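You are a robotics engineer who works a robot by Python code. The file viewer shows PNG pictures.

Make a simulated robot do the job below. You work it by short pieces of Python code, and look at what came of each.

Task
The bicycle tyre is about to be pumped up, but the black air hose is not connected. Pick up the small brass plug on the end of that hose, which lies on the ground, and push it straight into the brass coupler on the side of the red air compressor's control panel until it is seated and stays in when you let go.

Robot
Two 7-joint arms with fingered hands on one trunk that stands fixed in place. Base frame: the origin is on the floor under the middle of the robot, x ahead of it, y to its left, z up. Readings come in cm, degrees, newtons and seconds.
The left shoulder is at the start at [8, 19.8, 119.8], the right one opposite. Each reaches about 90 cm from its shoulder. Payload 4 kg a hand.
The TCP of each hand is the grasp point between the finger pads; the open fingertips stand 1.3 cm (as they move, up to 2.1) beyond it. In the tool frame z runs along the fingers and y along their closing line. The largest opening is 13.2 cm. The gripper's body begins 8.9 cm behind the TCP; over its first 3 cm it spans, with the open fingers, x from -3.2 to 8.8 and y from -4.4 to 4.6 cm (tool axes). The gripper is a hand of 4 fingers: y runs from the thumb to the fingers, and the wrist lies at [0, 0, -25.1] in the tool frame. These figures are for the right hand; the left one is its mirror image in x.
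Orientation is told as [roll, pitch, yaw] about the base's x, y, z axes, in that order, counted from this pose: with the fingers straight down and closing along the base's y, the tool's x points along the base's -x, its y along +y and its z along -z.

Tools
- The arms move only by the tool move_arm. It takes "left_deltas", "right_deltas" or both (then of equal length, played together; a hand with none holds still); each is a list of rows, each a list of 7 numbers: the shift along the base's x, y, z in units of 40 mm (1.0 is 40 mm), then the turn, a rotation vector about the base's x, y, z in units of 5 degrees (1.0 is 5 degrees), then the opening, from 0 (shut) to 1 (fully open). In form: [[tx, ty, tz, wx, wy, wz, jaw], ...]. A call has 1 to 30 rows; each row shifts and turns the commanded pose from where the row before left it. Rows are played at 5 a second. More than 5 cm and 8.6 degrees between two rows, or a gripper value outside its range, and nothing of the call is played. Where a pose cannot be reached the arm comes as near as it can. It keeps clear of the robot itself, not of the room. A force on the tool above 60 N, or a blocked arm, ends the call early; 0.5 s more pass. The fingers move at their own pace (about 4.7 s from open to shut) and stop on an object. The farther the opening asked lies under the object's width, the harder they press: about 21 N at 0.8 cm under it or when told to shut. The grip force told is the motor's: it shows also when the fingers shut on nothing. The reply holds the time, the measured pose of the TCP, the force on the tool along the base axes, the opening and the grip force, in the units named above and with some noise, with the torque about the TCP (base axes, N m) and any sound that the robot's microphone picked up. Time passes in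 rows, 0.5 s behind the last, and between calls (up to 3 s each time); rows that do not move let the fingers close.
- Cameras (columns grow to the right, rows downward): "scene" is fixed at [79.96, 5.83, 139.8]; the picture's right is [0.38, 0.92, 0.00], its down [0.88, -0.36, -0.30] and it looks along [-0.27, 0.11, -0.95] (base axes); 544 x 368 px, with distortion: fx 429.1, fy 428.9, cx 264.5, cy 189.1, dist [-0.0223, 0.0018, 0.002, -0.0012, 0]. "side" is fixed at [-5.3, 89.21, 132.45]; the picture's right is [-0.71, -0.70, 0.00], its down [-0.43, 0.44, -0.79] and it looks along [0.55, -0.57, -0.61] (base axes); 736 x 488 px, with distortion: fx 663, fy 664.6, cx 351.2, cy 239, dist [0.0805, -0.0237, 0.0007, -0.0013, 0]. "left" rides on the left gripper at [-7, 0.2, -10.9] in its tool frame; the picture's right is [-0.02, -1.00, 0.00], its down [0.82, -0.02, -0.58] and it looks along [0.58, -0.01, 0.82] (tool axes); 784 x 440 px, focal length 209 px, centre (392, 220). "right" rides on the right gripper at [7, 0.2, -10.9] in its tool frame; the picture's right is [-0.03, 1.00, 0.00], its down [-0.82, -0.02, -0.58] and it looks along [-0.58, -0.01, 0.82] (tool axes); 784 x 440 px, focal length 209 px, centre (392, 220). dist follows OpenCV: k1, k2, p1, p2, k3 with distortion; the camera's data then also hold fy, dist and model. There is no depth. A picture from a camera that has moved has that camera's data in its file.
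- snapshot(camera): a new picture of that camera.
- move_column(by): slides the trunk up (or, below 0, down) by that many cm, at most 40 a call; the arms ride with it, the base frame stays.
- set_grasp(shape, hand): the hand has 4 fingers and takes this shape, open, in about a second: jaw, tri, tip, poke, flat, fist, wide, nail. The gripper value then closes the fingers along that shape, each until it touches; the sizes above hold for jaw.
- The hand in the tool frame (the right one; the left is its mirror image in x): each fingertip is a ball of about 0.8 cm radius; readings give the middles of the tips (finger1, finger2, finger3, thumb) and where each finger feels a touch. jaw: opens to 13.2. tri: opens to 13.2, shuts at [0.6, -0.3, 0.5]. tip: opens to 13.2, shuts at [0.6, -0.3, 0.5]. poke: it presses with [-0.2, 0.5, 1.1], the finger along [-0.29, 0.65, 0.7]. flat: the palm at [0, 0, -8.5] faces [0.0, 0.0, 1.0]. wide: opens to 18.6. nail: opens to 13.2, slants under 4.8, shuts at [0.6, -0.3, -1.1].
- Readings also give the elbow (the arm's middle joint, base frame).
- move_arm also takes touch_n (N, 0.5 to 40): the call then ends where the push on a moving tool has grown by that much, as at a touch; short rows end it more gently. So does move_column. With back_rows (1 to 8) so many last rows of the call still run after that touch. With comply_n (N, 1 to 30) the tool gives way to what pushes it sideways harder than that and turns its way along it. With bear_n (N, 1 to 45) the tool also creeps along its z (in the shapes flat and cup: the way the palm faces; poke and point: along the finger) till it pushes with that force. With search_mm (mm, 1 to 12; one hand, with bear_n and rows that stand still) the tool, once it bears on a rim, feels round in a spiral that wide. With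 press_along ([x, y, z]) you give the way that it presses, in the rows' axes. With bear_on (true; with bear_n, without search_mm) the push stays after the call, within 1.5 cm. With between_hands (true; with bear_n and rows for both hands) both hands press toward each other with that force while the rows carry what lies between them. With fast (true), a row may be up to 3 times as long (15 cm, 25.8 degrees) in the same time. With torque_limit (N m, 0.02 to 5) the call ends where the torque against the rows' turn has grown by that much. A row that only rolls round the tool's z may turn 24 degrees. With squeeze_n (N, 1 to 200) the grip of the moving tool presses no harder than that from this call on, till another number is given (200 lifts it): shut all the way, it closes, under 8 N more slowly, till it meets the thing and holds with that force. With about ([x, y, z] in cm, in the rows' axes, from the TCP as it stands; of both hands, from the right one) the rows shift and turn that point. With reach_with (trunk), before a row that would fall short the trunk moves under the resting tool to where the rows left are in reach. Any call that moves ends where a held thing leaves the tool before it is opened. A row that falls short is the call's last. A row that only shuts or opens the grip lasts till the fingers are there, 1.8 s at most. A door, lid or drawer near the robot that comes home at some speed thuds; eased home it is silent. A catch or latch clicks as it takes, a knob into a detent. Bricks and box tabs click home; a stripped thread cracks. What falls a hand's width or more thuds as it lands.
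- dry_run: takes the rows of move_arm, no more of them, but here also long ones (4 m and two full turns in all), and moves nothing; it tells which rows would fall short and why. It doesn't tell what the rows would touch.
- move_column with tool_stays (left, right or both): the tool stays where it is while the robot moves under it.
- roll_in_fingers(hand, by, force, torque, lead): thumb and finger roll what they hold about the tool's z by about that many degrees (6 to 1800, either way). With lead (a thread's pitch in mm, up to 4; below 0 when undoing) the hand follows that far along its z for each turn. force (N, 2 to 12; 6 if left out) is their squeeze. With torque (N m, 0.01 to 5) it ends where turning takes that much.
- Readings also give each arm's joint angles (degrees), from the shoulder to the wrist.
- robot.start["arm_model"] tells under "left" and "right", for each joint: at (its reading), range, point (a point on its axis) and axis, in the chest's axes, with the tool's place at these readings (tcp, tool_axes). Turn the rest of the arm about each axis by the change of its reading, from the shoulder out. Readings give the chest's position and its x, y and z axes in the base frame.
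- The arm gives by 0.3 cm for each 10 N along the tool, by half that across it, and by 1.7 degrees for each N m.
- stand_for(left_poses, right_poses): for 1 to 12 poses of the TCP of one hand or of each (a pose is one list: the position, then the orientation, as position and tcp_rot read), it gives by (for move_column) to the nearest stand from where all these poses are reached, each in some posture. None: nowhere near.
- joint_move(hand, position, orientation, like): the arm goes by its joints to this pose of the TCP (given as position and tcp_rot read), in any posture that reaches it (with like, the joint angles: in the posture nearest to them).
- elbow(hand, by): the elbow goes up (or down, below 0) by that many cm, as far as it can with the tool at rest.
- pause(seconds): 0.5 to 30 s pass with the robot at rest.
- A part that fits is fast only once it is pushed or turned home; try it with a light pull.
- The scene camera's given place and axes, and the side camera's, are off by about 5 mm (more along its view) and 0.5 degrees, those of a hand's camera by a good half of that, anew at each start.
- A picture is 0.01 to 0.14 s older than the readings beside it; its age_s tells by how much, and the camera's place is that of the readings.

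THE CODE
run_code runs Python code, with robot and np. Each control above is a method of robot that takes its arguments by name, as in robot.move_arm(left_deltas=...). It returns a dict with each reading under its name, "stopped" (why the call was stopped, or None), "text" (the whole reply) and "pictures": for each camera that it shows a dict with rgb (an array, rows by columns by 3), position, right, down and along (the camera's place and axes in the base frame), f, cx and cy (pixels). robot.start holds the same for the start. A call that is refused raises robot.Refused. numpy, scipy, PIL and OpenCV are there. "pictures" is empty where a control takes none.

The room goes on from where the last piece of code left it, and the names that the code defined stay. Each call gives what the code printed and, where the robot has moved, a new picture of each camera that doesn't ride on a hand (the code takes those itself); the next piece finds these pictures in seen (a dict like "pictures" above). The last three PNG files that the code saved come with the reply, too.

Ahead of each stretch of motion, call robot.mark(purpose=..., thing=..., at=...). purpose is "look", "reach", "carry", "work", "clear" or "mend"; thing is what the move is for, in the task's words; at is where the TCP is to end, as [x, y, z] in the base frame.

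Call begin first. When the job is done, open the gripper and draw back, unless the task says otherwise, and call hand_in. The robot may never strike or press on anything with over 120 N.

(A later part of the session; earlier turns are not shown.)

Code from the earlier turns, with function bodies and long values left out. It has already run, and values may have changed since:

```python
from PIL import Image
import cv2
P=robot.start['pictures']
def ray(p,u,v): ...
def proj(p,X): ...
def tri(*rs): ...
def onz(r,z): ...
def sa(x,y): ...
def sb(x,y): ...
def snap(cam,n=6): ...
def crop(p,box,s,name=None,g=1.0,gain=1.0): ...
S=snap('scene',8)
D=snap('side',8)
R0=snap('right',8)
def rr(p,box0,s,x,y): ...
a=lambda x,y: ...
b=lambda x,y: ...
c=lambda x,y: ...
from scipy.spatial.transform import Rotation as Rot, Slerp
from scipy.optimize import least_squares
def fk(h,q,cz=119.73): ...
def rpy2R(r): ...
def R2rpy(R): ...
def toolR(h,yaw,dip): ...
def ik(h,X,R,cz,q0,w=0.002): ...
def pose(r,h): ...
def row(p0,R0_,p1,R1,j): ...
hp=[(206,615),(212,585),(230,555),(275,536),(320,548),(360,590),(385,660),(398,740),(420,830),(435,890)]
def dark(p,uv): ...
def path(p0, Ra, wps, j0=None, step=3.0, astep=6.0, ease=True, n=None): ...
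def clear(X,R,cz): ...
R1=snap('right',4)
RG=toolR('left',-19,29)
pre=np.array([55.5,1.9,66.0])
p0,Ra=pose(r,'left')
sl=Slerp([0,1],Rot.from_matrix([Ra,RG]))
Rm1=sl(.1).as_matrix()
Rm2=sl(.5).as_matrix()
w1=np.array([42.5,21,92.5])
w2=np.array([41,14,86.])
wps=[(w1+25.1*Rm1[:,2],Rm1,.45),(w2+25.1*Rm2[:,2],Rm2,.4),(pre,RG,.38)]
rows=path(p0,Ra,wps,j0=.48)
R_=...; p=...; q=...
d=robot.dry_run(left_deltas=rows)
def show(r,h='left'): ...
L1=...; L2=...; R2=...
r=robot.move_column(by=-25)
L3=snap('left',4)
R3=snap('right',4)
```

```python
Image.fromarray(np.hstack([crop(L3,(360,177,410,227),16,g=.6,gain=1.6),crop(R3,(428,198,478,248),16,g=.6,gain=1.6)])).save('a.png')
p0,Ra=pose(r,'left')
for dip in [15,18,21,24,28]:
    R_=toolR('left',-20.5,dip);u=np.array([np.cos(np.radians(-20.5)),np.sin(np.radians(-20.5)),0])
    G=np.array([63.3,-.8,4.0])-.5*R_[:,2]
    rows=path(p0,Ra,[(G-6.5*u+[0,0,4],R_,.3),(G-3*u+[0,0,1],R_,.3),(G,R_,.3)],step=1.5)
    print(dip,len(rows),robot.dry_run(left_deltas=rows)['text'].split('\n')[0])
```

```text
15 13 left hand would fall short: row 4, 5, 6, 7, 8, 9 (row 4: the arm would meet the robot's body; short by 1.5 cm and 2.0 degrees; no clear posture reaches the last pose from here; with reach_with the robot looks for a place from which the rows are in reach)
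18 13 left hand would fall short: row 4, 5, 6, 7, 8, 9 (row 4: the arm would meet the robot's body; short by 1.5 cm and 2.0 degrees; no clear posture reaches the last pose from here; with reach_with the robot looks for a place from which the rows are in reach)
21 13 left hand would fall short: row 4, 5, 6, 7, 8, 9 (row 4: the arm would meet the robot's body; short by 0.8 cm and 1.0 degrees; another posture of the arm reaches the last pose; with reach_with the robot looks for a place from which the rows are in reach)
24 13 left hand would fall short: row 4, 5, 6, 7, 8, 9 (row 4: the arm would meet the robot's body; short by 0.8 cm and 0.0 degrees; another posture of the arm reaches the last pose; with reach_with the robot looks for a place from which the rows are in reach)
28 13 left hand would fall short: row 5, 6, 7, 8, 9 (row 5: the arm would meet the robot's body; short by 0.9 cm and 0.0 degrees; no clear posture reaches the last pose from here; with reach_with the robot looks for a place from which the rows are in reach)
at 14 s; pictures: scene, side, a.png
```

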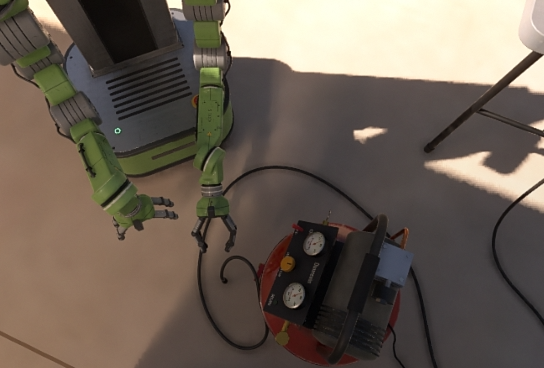

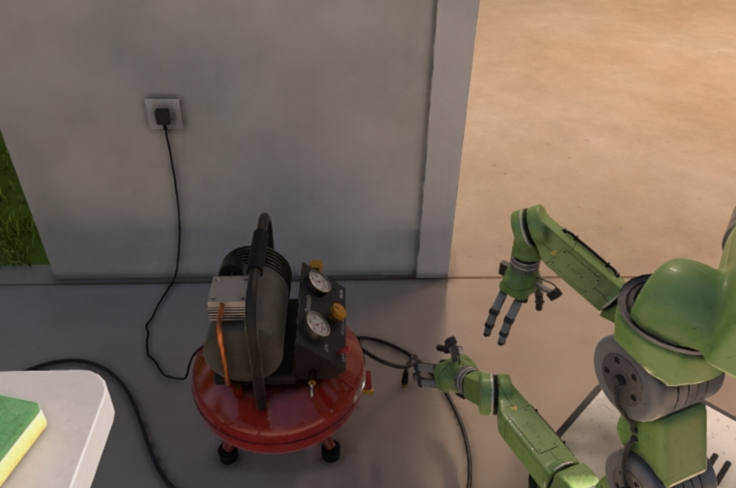

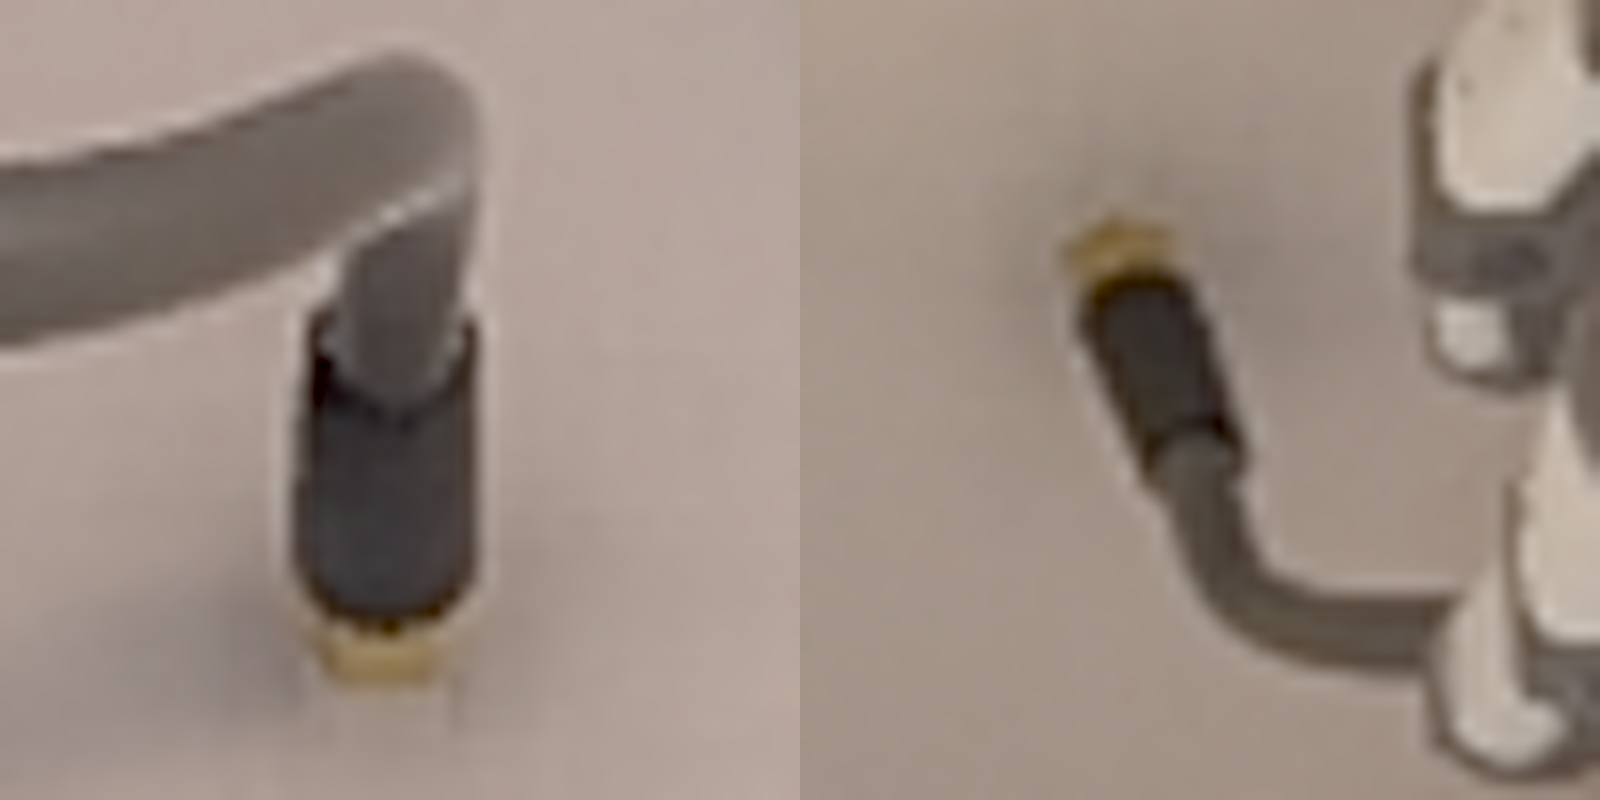

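```python
a=lambda x,y: rr(L3,(360,177),16,x,y); c=lambda x,y: rr(R3,(428,198),16,x-800,y)
print('boot top',tri(a(395,345),c(1195,462)))
print('boot bot',tri(a(385,552),c(1135,312)))
print('brass bot',tri(a(383,612),c(1118,262)))
print('floor',onz(a(385,700),0),onz(c(1100,200),0))
print('L2',[onz(ray(L2,772/2,517/2),z) for z in (2,4,6)])
# hose arch from scene rays against L2/L3
im=crop(L3,(240,80,420,230),6,g=.7,gain=1.5)
for i,uv in enumerate(hp):
    r_=sa(*uv)
    for z in range(6,20,1):
        u=((proj(L3,onz(r_,z))-(240,80)+.5)*6).astype(int);cv2.circle(im,tuple(map(int,u)),4 if z%5==0 else 2,[(255,0,0),(0,255,0),(0,0,255)][i%3],-1)
Image.fromarray(im).save('a.png')
u=np.array([np.cos(np.radians(-20.5)),np.sin(np.radians(-20.5)),0]);PL=np.array([63.3,-.8,0])
for dip in [18,24,30,36]:
    R_=toolR('left',-20.5,dip);o=[]
    for back in [9,7,5,3,2,1]:
        best=None
        for z in [16,14,12,10,9,8,7,6,5,4]:
            X=PL-back*u+[0,0,z]
            if robot.dry_run(left_deltas=path(p0,Ra,[(X+[0,0,(17-z)*.6],R_,.3),(X,R_,.3)],step=1.5))['text'].startswith('every'): best=z
            else: break
        o.append((back,best))
    print(dip,o)
```

```text
boot top (array([64.34, -0.28,  3.58]), [0.15, 0.15])
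boot bot (array([64.51, -0.19, -0.32]), [0.08, 0.08])
brass bot (array([64.53, -0.15, -1.63]), [0.09, 0.09])
floor [62.92  0.3   0.  ] [62.3 -1.   0. ]
L2 [array([ 6.314e+01, -3.000e-02,  2.000e+00]), array([62.62,  0.13,  4.  ]), array([62.09,  0.29,  6.  ])]
18 [(9, None), (7, None), (5, None), (3, None), (2, None), (1, None)]
24 [(9, 16), (7, 14), (5, 14), (3, 14), (2, 12), (1, 9)]
30 [(9, 12), (7, 10), (5, 9), (3, 6), (2, 4), (1, 4)]
36 [(9, 7), (7, 4), (5, 4), (3, 4), (2, 4), (1, 4)]
at 14 s; pictures: scene, side, a.png
```

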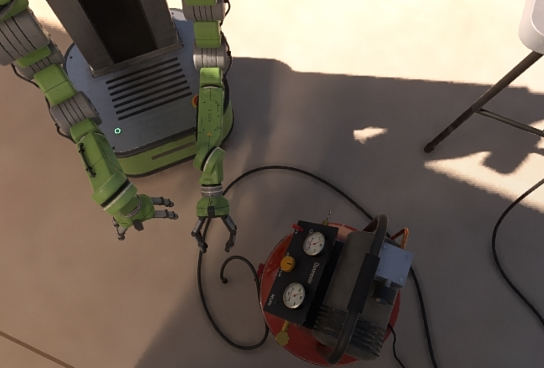

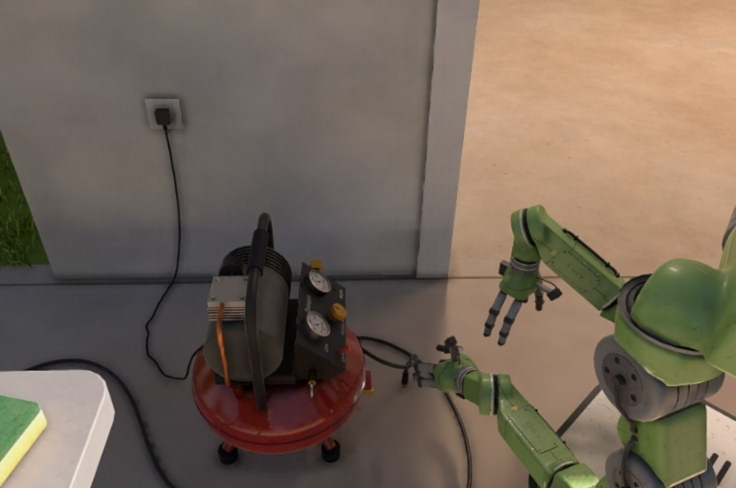

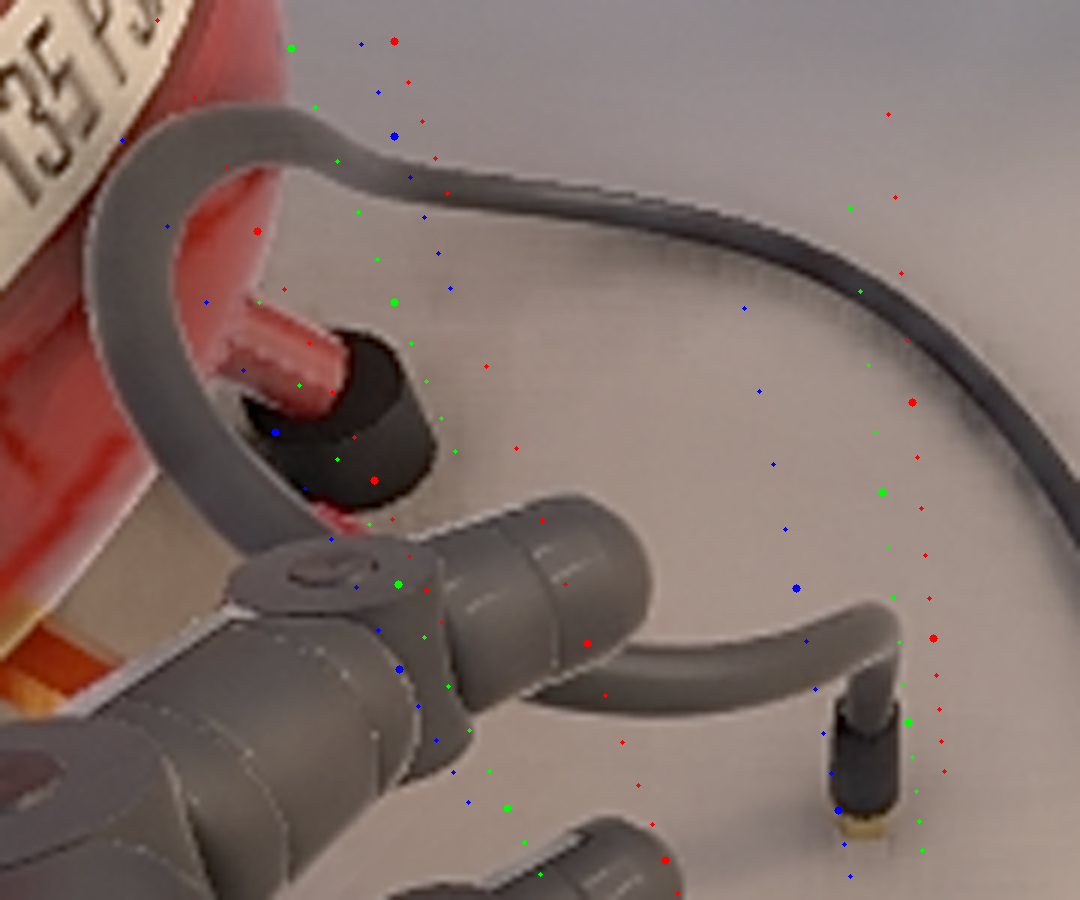

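```python
h=lambda p,x,y: rr(p,(0,0),2,x,y)
print('wall corner L',tri(h(L2,983,340),h(L3,1077,187)))
print('wall corner R',tri(h(R0,670,370),h(R2,637,438),h(R3,592,538)))
print('wall corner2 L',tri(h(L2,925,317),h(L3,997,163)))
print('wall corner2 R',tri(h(R0,699,392),h(R2,675,464),h(R3,639,568)))
print('plug R',tri(rr(R0,(408,130),14,185,225),h(R2,863,344),c(1118,262)))
for z in (0,-2,-4):
    print(z,'wall side',onz(ray(D,430,279),z),'foot L3',onz(h(L3,347,557),z+1),'scene hose',onz(ray(S,199,272),z+.5),'R3 hose',onz(h(R3,819,475),z+.5), 'L3 hose',onz(h(L3,878,430),z+.5))
for p in (L1,L2,L3,R0,R2,R3): print(p['position'],p['along'])
crop(L1,(0,0,784,440),2,'a.png')
```

```text
wall corner L (array([ 81.39, -40.91,   0.36]), [0.48, 0.48])
wall corner R (array([ 81.76, -41.32,  -1.39]), [0.44, 0.26, 0.52])
wall corner2 L (array([ 88.18, -34.48,   0.25]), [0.06, 0.06])
wall corner2 R (array([ 87.17, -34.99,  -0.14]), [0.19, 0.24, 0.09])
plug R (array([ 6.343e+01, -5.300e-01, -1.000e-02]), [0.17, 0.27, 0.1])
0 wall side [ 83.85 -35.99   0.  ] foot L3 [62.75 28.05  1.  ] scene hose [57.63 -7.66  0.5 ] R3 hose [69.5  -9.06  0.5 ] L3 hose [61.05 -7.86  0.5 ]
-2 wall side [ 85.19 -37.88  -2.  ] foot L3 [63.7 29.8 -1. ] scene hose [57.31 -7.85 -1.5 ] R3 hose [71.18 -8.89 -1.5 ] L3 hose [61.86 -8.71 -1.5 ]
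-4 wall side [ 86.54 -39.77  -4.  ] foot L3 [64.65 31.55 -3.  ] scene hose [56.99 -8.04 -3.5 ] R3 hose [72.86 -8.71 -3.5 ] L3 hose [62.67 -9.55 -3.5 ]
[49.69  3.95 77.59] [ 0.4056 -0.1553 -0.9008]
[49.69  4.05 53.29] [ 0.4065 -0.1553 -0.9004]
[49.7   3.98 28.49] [ 0.407  -0.155  -0.9002]
[ 37.17 -12.3   92.1 ] [ 0.5771 -0.016  -0.8166]
[ 37.14 -12.34  64.08] [ 0.576  -0.014  -0.8173]
[ 37.13 -12.36  39.04] [ 0.5766 -0.0148 -0.8169]
at 14 s; pictures: a.png
```

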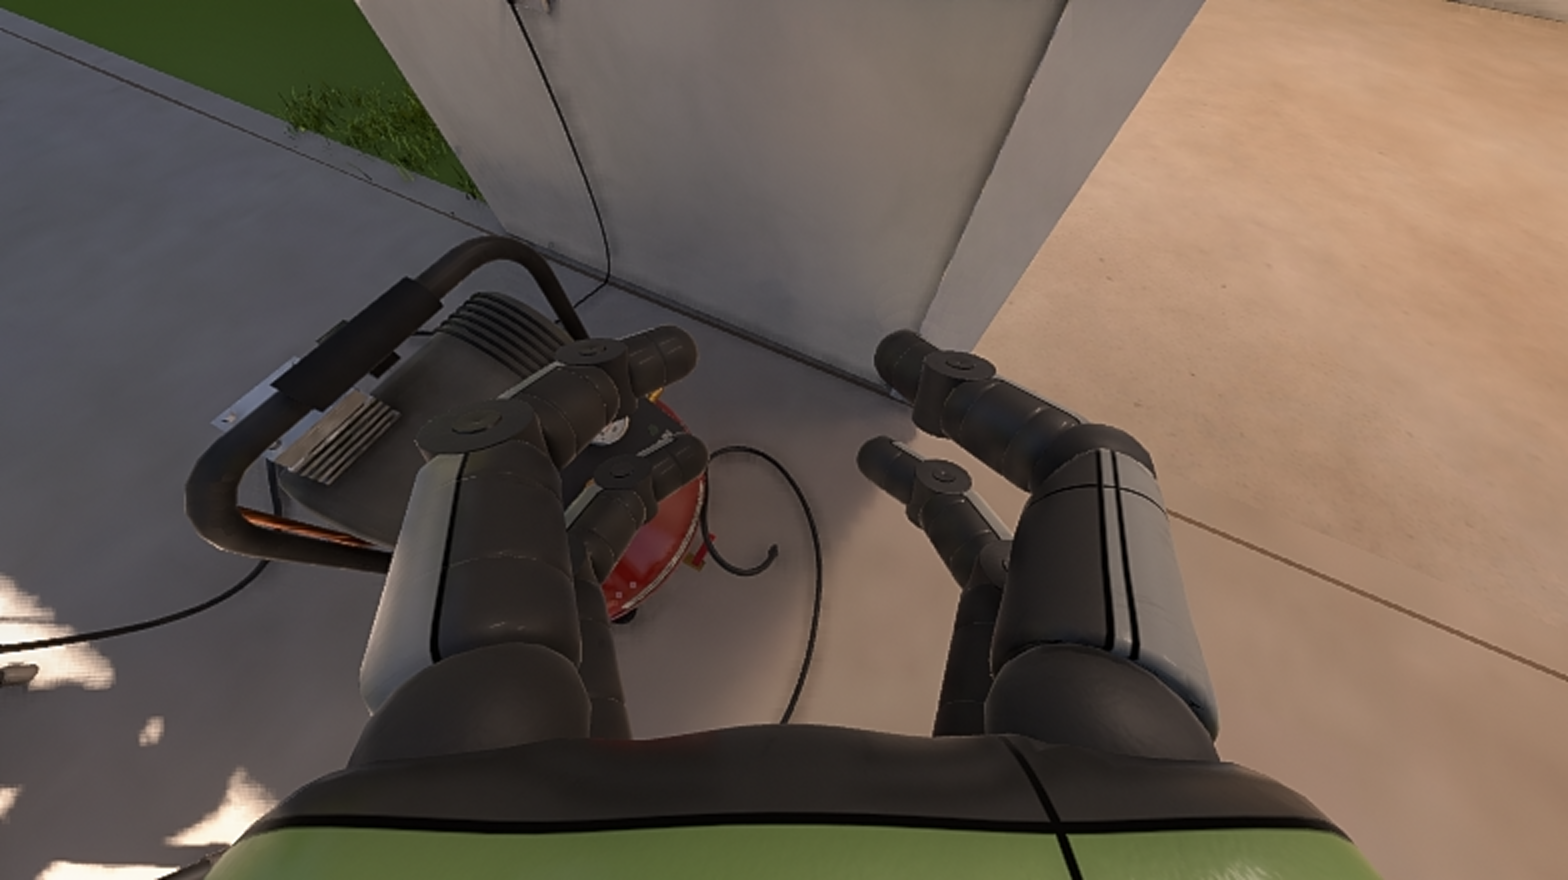

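```python
def tips(r,hh):
    p,R=pose(r,hh);return p+np.array(r[hh+'_fingertips'])@R.T
def outline(p,C,rad,n=60):
    d=C-p['position'];L=np.linalg.norm(d);d=d/L
    e1=np.cross(d,p['down']);e1/=np.linalg.norm(e1);e2=np.cross(d,e1)
    s=rad/L;t=np.linspace(0,2*np.pi,n,endpoint=False)
    return np.array([proj(p,p['position']+d*np.sqrt(1-s*s)+s*(np.cos(a_)*e1+np.sin(a_)*e2)) for a_ in t])
def dots(im,pts,o,s,col=(0,255,0),rad=1):
    for q_ in pts: cv2.circle(im,tuple(int(round(v)) for v in (np.array(q_)-o+.5)*s-.5),rad,col,-1)
im=crop(L3,(310,150,480,260),9,g=.6,gain=1.5)
for C in tips(r,'left'): dots(im,outline(L3,C,.8),(310,150),9)
Image.fromarray(im).save('a.png')
im=crop(R3,(230,150,560,260),5,g=.6,gain=1.5)
for C in list(tips(r,'right'))+list(tips(r,'left')): dots(im,outline(R3,C,.8),(230,150),5)
Image.fromarray(im).save('b.png')
S3=snap('scene',4);D3=snap('side',4)
im=crop(S3,(150,190,250,290),8,g=.7,gain=1.4);im2=crop(D3,(395,300,515,400),8,g=.7,gain=1.3)
for C in list(tips(r,'right'))+list(tips(r,'left')):
    dots(im,outline(S3,C,.8,20),(150,190),8);dots(im2,outline(D3,C,.8,20),(395,300),8)
Image.fromarray(np.hstack([im,im2])).save('c.png')
```

```text
at 14 s; pictures: a.png, b.png, c.png
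```

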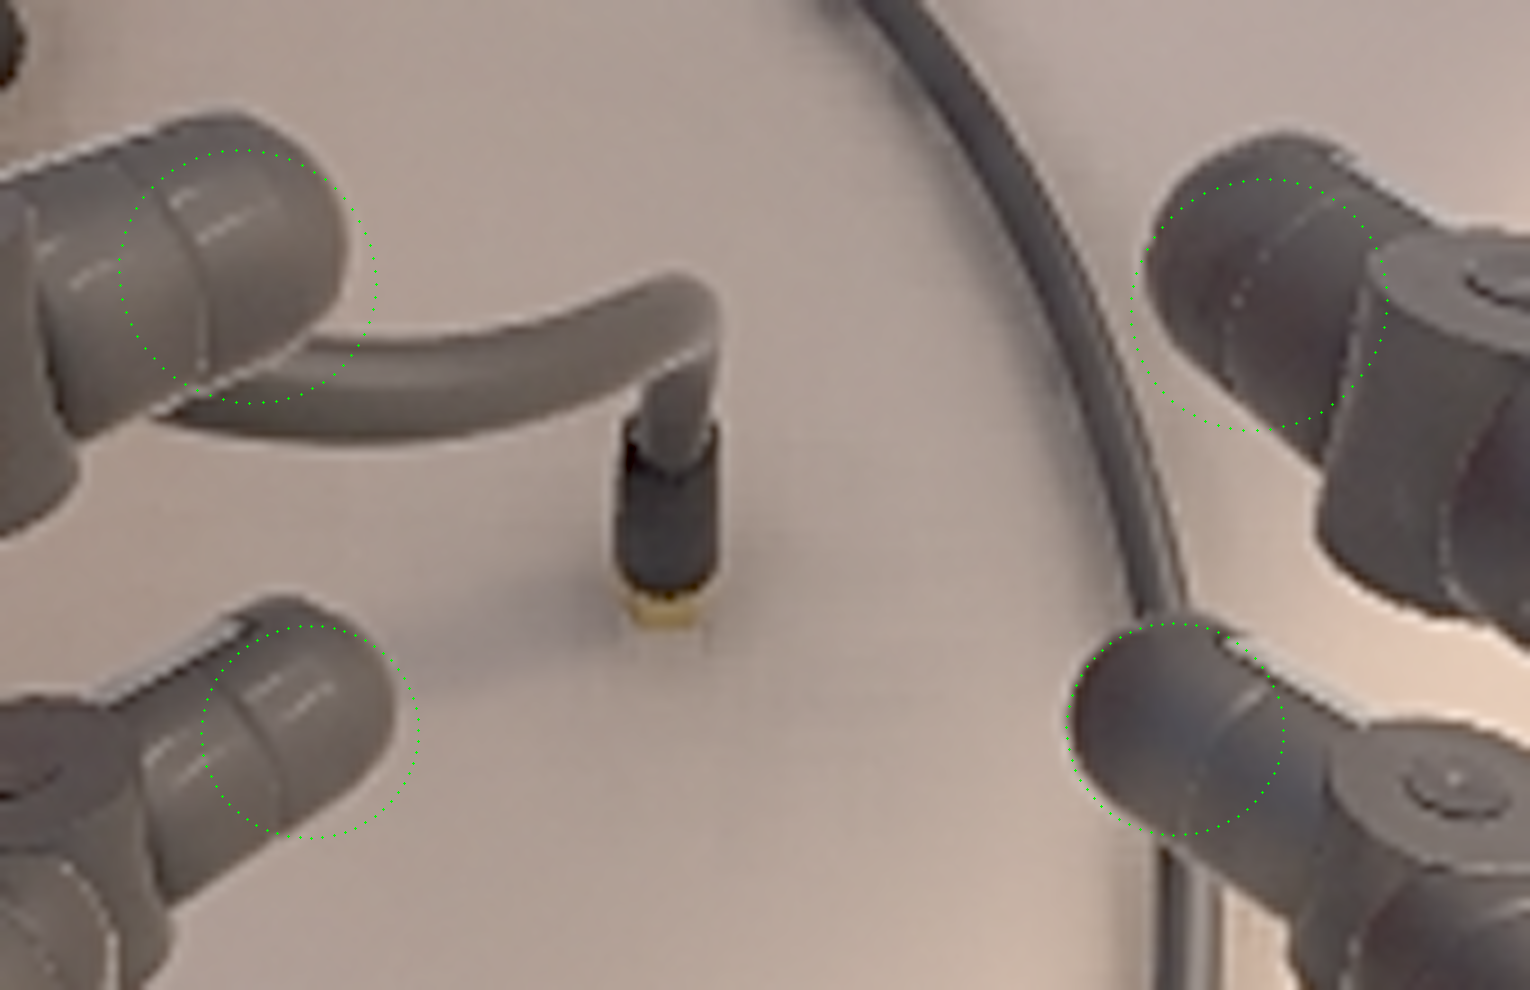

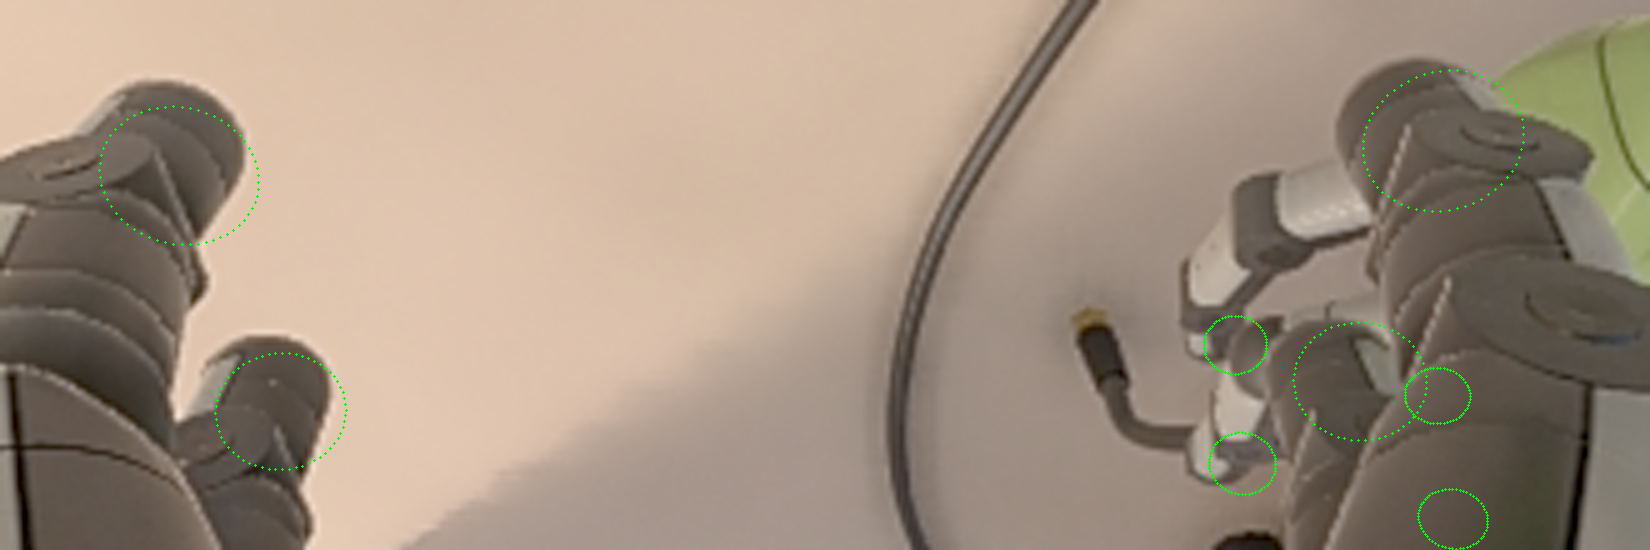

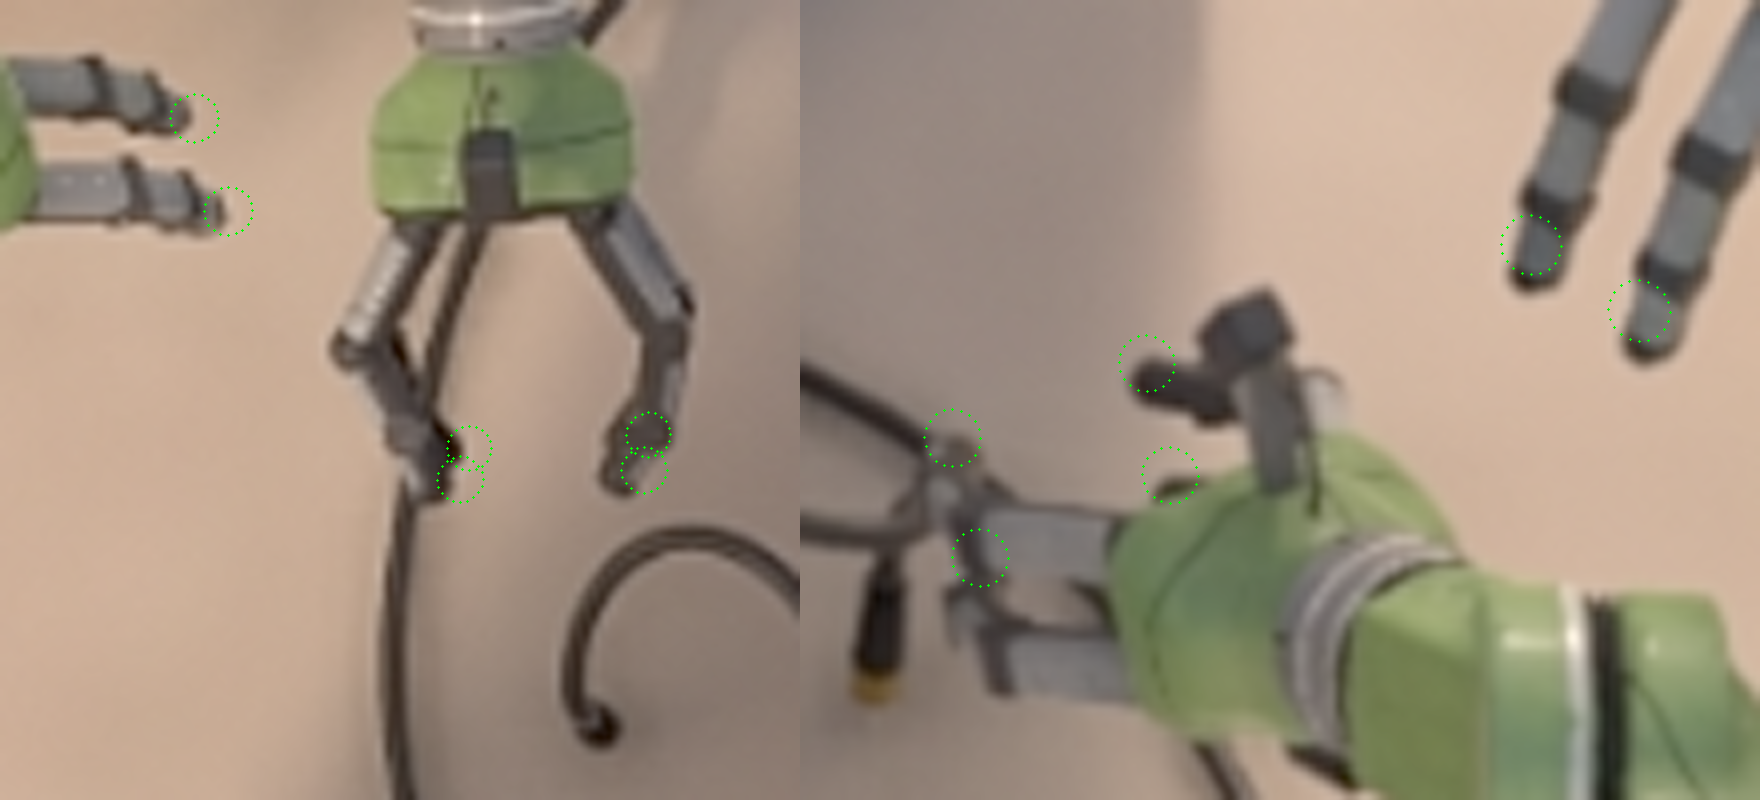

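```python
for p,n in [(S,'scene'),(S3,'scene'),(D,'side'),(D3,'side'),(L1,'left'),(L2,'left'),(L3,'left'),(P['left'],'left'),(R0,'right'),(R1,'right'),(R2,'right'),(R3,'right')]: p['cam']=n
def px(o,s,x,y): return np.array([o[0]+(x+.5)/s-.5,o[1]+(y+.5)/s-.5])
KN=[] # known points (pic, uv, X, sigma)
tl,tr=tips(r,'left'),tips(r,'right')
for i,xy in enumerate([(222,247),(290,706),(1175,722),(1272,265)]): KN.append((L3,px((310,150),9,*xy),tl[i],1.5))
for i,xy in enumerate([(1415,130),(1333,378),(268,395),(165,150)]): KN.append((R3,px((230,150),5,*xy),tr[i],1.5))
for i,xy in [(2,(1213,335)),(3,(1220,452))]: KN.append((R3,px((230,150),5,*xy),tl[i],1.2))
for X,xy in [(tr[0],(167,110)),(tr[1],(202,210)),(tl[3],(432,480)),(tl[0],(622,470)),(tl[2],(440,447))]: KN.append((S3,px((150,190),8,*xy),X,.8))
for X,xy in [(tr[1],(737,265)),(tr[0],(850,333)),(tl[3],(158,460))]: KN.append((D3,px((395,300),8,*xy),X,1))
for k in KN: print(k[0]['cam'],(k[1]-proj(k[0],k[2])).round(1),end='; ')
H=lambda x,y: px((0,0),2,x,y); A5=lambda x,y: px((180,150),5,x,y); B4=lambda x,y: px((180,200),4,x,y)
OB={
'boot top':[(L3,px((360,177),16,395,345)),(R3,px((428,198),16,395,462)),(D,px((385,352),14,290,290))],
'boot bot':[(L3,px((360,177),16,385,552)),(R3,px((428,198),16,335,312)),(D,px((385,352),14,275,432)),(S,px((208,250),14,238,433))],
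'brass bot':[(L3,px((360,177),16,383,612)),(R3,px((428,198),16,318,262)),(D,px((385,352),14,268,478))],
'coupler':[(S,px((262,312),14,283,372)),(D,px((296,245),14,285,258)),(R0,px((435,208),14,258,340)),(L2,px((260,70),14,308,235))],
'knob':[(S,A5(535,568)),(D,B4(637,440)),(L2,H(441,354)),(R0,H(973,390))],
'g1':[(S,A5(670,467)),(D,B4(551,497)),(L2,H(219,387))],
'g2':[(S,A5(570,727)),(D,B4(557,326)),(L2,H(444,218)),(R0,H(956,437))],
'c1':[(S,A5(596,352)),(L2,H(345,584))],
'c2':[(S,A5(420,802)),(L2,H(623,286)),(R0,H(900,410))],
'c3':[(S,A5(622,875)),(D,B4(490,248)),(L2,H(456,130))],
'led':[(S,A5(478,763)),(L2,H(563,272))],
'_w1':[(L2,H(983,340)),(L3,H(1077,187)),(R0,H(670,370)),(R2,H(637,438)),(R3,H(592,538))],
'_w2':[(L2,H(925,317)),(L3,H(997,163)),(R0,H(699,392)),(R2,H(675,464)),(R3,H(639,568))],
}
CAM=['scene','side','left','right'];OFF={c:np.zeros(6) for c in CAM}
def cal(p,off=None):
    o=(off or OFF)[p['cam']];M=np.column_stack([p['right'],p['down'],p['along']]);q=dict(p)
    M2=M@Rot.from_rotvec(o[:3],degrees=True).as_matrix()
    q['right'],q['down'],q['along']=M2.T;q['position']=p['position']+M@o[3:];return q
def bundle():
    global OFF
    names=list(OB);X0=[tri(*[ray(p,*uv) for p,uv in OB[n]])[0] for n in names]
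    sg={'scene':[.5]*3+[.5,.5,1],'side':[.5]*3+[.5,.5,1],'left':[.3]*3+[.3,.3,.5],'right':[.3]*3+[.3,.3,.5]}
    def f(v):
        off={c:v[6*i:6*i+6] for i,c in enumerate(CAM)};Xs=v[24:].reshape(-1,3);e=[off[c]/sg[c] for c in CAM];ch={}
        def C(p):
            if id(p) not in ch: ch[id(p)]=cal(p,off)
            return ch[id(p)]
        for p,uv,X,s in KN: e.append((proj(C(p),X)-uv)/s)
        for n,X in zip(names,Xs):
            for p,uv in OB[n]: e.append((proj(C(p),X)-uv)/.6)
            if n[0]=='_': e.append([X[2]/.1])
        return np.concatenate(e)
    s=least_squares(f,np.r_[np.zeros(24),np.ravel(X0)],loss='soft_l1',f_scale=2)
    OFF={c:s.x[6*i:6*i+6] for i,c in enumerate(CAM)};PT=dict(zip(names,s.x[24:].reshape(-1,3)))
    print();[print(c,OFF[c].round(2)) for c in CAM]
    for n in names: print(n,PT[n].round(2),[round(float(np.linalg.norm(proj(cal(p),PT[n])-uv)),1) for p,uv in OB[n]])
    print([round(float(np.linalg.norm(proj(cal(p),X)-uv)),1) for p,uv,X,s_ in KN])
    return PT
np.set_printoptions(suppress=True)
PT=bundle()
```

```text
left [-3.  -3.4]; left [-2.3 -2.8]; left [ 0.2 -0.7]; left [ 1.7 -4.5]; right [-5.1 -2.3]; right [-5.  -0.6]; right [-2.8 -3.2]; right [-3.3 -5.2]; right [-4.3 -2. ]; right [-4.3 -2.2]; scene [-3.4 -1. ]; scene [-3.3 -0.1]; scene [-3.5  0.1]; scene [-2.7  0. ]; scene [-3.7 -0.1]; side [0.8 2.5]; side [1.4 2.8]; side [-23.6  12.1]; 
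scene [-0.    0.33 -0.23  0.13 -0.03  0.35]
side [ 0.25 -0.17 -0.19  0.2   0.13  0.3 ]
left [ 0.07 -0.16  0.29  0.1   0.13  0.48]
right [-0.2   0.32 -0.26  0.19  0.16 -0.17]
boot top [63.55 -0.14  4.86] [0.1, 0.2, 0.1]
boot bot [63.68 -0.04  1.16] [0.2, 0.3, 0.4, 0.1]
brass bot [63.73 -0.01 -0.11] [0.3, 0.2, 0.4]
coupler [84.97  9.2  33.05] [0.6, 0.4, 0.4, 0.7]
knob [69.3  17.03 33.78] [0.5, 0.5, 0.7, 1.1]
g1 [67.66 24.7  36.3 ] [0.2, 0.2, 0.1]
g2 [77.08 15.41 36.16] [0.5, 0.3, 0.3, 0.3]
c1 [59.69 24.89 28.93] [0.0, 0.0]
c2 [77.26  7.59 28.5 ] [0.4, 0.5, 2.2]
c3 [83.96 14.25 37.13] [2.3, 0.2, 0.7]
led [76.78 10.91 31.24] [0.1, 0.0]
_w1 [ 81.35 -40.32   0.01] [2.7, 0.4, 0.6, 0.9, 2.8]
_w2 [ 87.88 -34.39  -0.04] [0.7, 0.3, 0.4, 0.5, 0.5]
[0.6, 1.7, 1.1, 1.0, 1.1, 2.1, 0.5, 1.6, 1.2, 1.0, 0.8, 0.2, 0.1, 0.5, 0.4, 0.6, 0.4, 26.2]
at 14 s; pictures: none, as the robot has not moved
```

```python
KN[-1]=(D3,px((395,300),8,357,385),tl[3],1)
PT=bundle()
# hose arch: scene ray vs. L2 centre line
l2=np.array([H(*x) for x in [(772,505),(768,515),(755,527),(735,535),(715,533),(695,523),(680,505),(672,485)]])
l2=np.vstack([np.linspace(l2[i],l2[i+1],20) for i in range(len(l2)-1)])
l3=np.array([px((240,80),6,*x) for x in [(878,625),(800,655),(720,680),(640,682),(540,662),(310,545),(200,440),(135,320),(135,220),(190,150),(270,135)]])
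l3=np.vstack([np.linspace(l3[i],l3[i+1],30) for i in range(len(l3)-1)])
HO=[]
for uv in hp[:7]:
    zs=np.arange(7,19,.1);Xs=[onz(ray(cal(S),*A5(*uv)),z) for z in zs]
    e=[np.linalg.norm(l3-proj(cal(L3),X),axis=1).min() for X in Xs];HO.append(Xs[np.argmin(e)]);print(HO[-1],round(min(e),1),np.linalg.norm(l2-proj(cal(L2),HO[-1]),axis=1).min().round(1))
HO=np.vstack([np.linspace(HO[i],HO[i+1],8) for i in range(len(HO)-1)])
PIN=np.array([1.8,0,.5])
def handclear(p,R):
    Q=(HO-p)@R
    d=np.linalg.norm(np.maximum(np.maximum(np.array([-3.4,-4.6,-14])-Q,Q-np.array([3.4,4.6,-8.7])),0),axis=1).min()
    for sy in(1,-1):
        seg=np.vstack([np.linspace([-1.8,2.7*sy,-8.7],[-1.8,5.5*sy,-4],8),np.linspace([-1.8,5.5*sy,-4],[-1.8,2.8*sy,.5],8)])
        d=min(d,np.linalg.norm(Q[:,None]-seg,axis=2).min()-1)
    return d-.5
PL=np.array([63.6,-.1,3.7]);yaw=-19.7;u=np.array([np.cos(np.radians(yaw)),np.sin(np.radians(yaw)),0])
RG=toolR('left',yaw,27);G=PL-RG@PIN
def at(back,z): return np.r_[(PL-back*u)[:2],z]
wps=[(at(8,12),toolR('left',yaw,32),.3),(at(5.5,9),toolR('left',yaw,32),.3),(at(2.6,6.9),toolR('left',yaw,31),.3)]
rows=path(p0,Ra,wps,step=1.5);rows2=path(*wps[-1][:2],[(G,RG,.3)],step=.8)
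def play(p,R,rows):
    for w in rows:
        p=p+4*np.array(w[:3]);R=Rot.from_rotvec(np.array(w[3:6])*5,degrees=True).as_matrix()@R;yield p,R
print(G,[round(handclear(p,R),1) for p,R in play(p0,Ra,rows+rows2)])
print(robot.dry_run(left_deltas=rows+rows2)['text'])
```

```text
scene [-0.    0.33 -0.25  0.16 -0.05  0.18]
side [ 0.23 -0.18 -0.13  0.18  0.14  0.28]
left [ 0.05 -0.18  0.27  0.1   0.13  0.48]
right [-0.2   0.35 -0.27  0.17  0.16 -0.16]
boot top [63.62 -0.12  4.75] [0.1, 0.1, 0.0]
boot bot [63.73 -0.01  1.06] [0.1, 0.3, 0.4, 0.1]
brass bot [63.79  0.02 -0.24] [0.1, 0.1, 0.3]
coupler [85.03  9.25 33.  ] [0.6, 0.3, 0.4, 0.7]
knob [69.34 17.08 33.74] [0.5, 0.5, 0.7, 1.0]
g1 [67.69 24.77 36.26] [0.2, 0.2, 0.1]
g2 [77.12 15.46 36.12] [0.5, 0.3, 0.3, 0.3]
c1 [59.7  24.95 28.89] [0.0, 0.0]
c2 [77.3   7.63 28.45] [0.4, 0.4, 2.2]
c3 [84.01 14.31 37.1 ] [2.3, 0.3, 0.7]
led [76.82 10.95 31.2 ] [0.1, 0.0]
_w1 [ 81.36 -40.28   0.  ] [2.7, 0.4, 0.6, 0.9, 2.7]
_w2 [ 87.89 -34.35  -0.04] [0.7, 0.3, 0.4, 0.5, 0.6]
[0.4, 1.6, 1.3, 0.8, 1.0, 2.1, 0.4, 1.6, 1.3, 1.0, 0.8, 0.2, 0.1, 0.6, 0.3, 0.8, 0.2, 0.1]
[62.16  0.18  9.9 ] 0.2 1.1
[60.88  1.2  11.6 ] 0.3 0.5
[59.85  2.85 13.  ] 0.2 0.3
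[60.08  5.7  14.7 ] 0.2 1.7
[61.93  7.84 16.1 ] 0.4 1.8
[64.83  9.12 14.6 ] 0.6 0.2
[68.44  9.14  7.4 ] 0.2 4.6
[63.94992543 -0.22529144  5.53080699] [np.float64(2.8), np.float64(2.1), np.float64(1.2), np.float64(0.4), np.float64(0.4), np.float64(1.0), np.float64(1.6), np.float64(1.4), np.float64(1.5), np.float64(1.6), np.float64(1.7), np.float64(1.7), np.float64(1.4), np.float64(1.1), np.float64(0.9)]
every row is in reach
left fingertips at the last pose, as now bent (base frame): [[66.2, 2.4, 6.9], [64.7, 3.0, 3.7], [62.5, -3.2, 3.7], [64.0, -3.8, 6.9]]
at 14 s; pictures: scene, side
```

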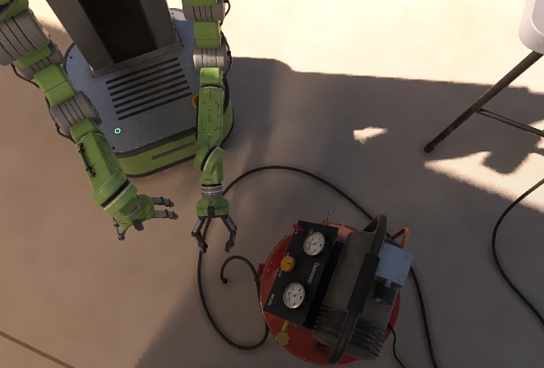

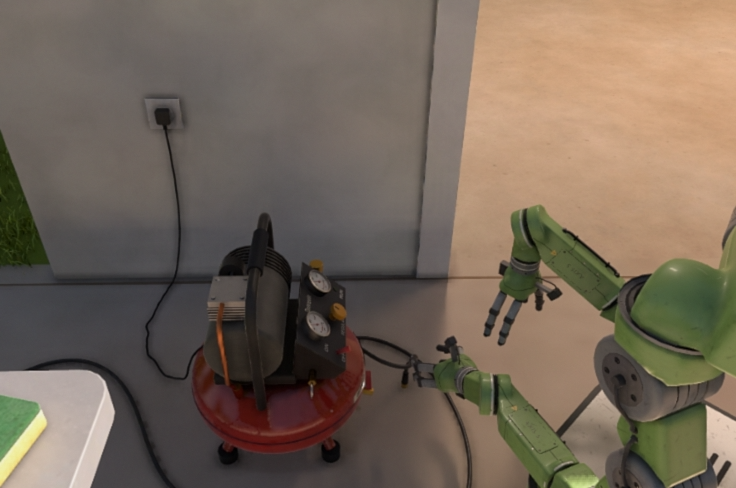

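```python
wps=[(at(8.8,12),toolR('left',yaw,35),.3),(at(6,8.4),toolR('left',yaw,35.5),.3),(at(2.6,6.4),toolR('left',yaw,33.5),.3)]
RG=toolR('left',yaw,30);G=PL-RG@PIN
rows=path(p0,Ra,wps,step=1.5);rows2=path(*wps[-1][:2],[(G,RG,.3)],step=.8)
cl=[float(round(handclear(p,R),1)) for p,R in play(p0,Ra,rows+rows2)];print(cl)
d=robot.dry_run(left_deltas=rows+rows2)['text'];print(d)
if d.startswith('every') and min(cl[:len(rows)])>.5:
    robot.mark(purpose='reach',thing='brass plug on the air hose',at=list(G))
    r=robot.move_arm(left_deltas=rows);show(r)
    L4=snap('left',4);R4=snap('right',4);L4['cam']='left';R4['cam']='right';r4=r
    crop(L4,(0,0,784,440),2,'a.png')
    Image.fromarray(np.hstack([crop(L4,(352,140,432,240),9,g=.6,gain=1.6),crop(R4,(428,178,488,238),15,g=.6,gain=1.6)])).save('b.png')
```

```text
[2.8, 2.2, 1.4, 1.0, 1.2, 1.3, 1.9, 2.0, 1.8, 1.8, 1.9, 1.8, 1.5, 1.0, 0.6, 0.4]
every row is in reach
left fingertips at the last pose, as now bent (base frame): [[66.4, 2.4, 6.8], [64.7, 3.0, 3.7], [62.5, -3.2, 3.7], [64.2, -3.8, 6.8]]
{'stopped': "stopped in row 6 (left hand): the arm was blocked (forearm on the robot's body); the commanded pose is now the measured one", 'time_s': 16.3, 'position': [55.61, 2.86, 13.3], 'tcp_rot': [0.3, -56.9, -19.7], 'contact_force': [0.1, -0.1, 0.4], 'ft_torque': [0.0, 0.01, 0.0], 'width': 3.93, 'grasp_force': 0.1, 'shape': 'jaw', 'fingertips': [[-1.83, 2.68, 0.45], [1.78, 2.74, 0.47], [1.79, -2.64, 0.53], [-1.81, -2.83, 0.51]], 'joint angles': [-19.9, -17.4, 21.3, 78.9, 6.6, -30.0, 98.7], 'elbow': [7.64, 19.77, 34.23], "left joints allow a turn about the tool's z of": [60.0, -70.0], 'chest position': [-0.02, -0.1, 66.85]}
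   left joints allow a turn about the tool's z of: [60.0, -70.0]
   the left forearm leant on something, up to 51 N
   trunk travel left (down, up): [-7.9, 76.1]
   hardest press of base, trunk or arm so far: 42 N
   stops so far: 2
   stopped in row 6 (left hand): the arm was blocked (forearm on the robot's body); the commanded pose is now the measured one
at 16 s; hardest press of base, trunk or arm so far: 42 N; pictures: scene, side, a.png, b.png
```

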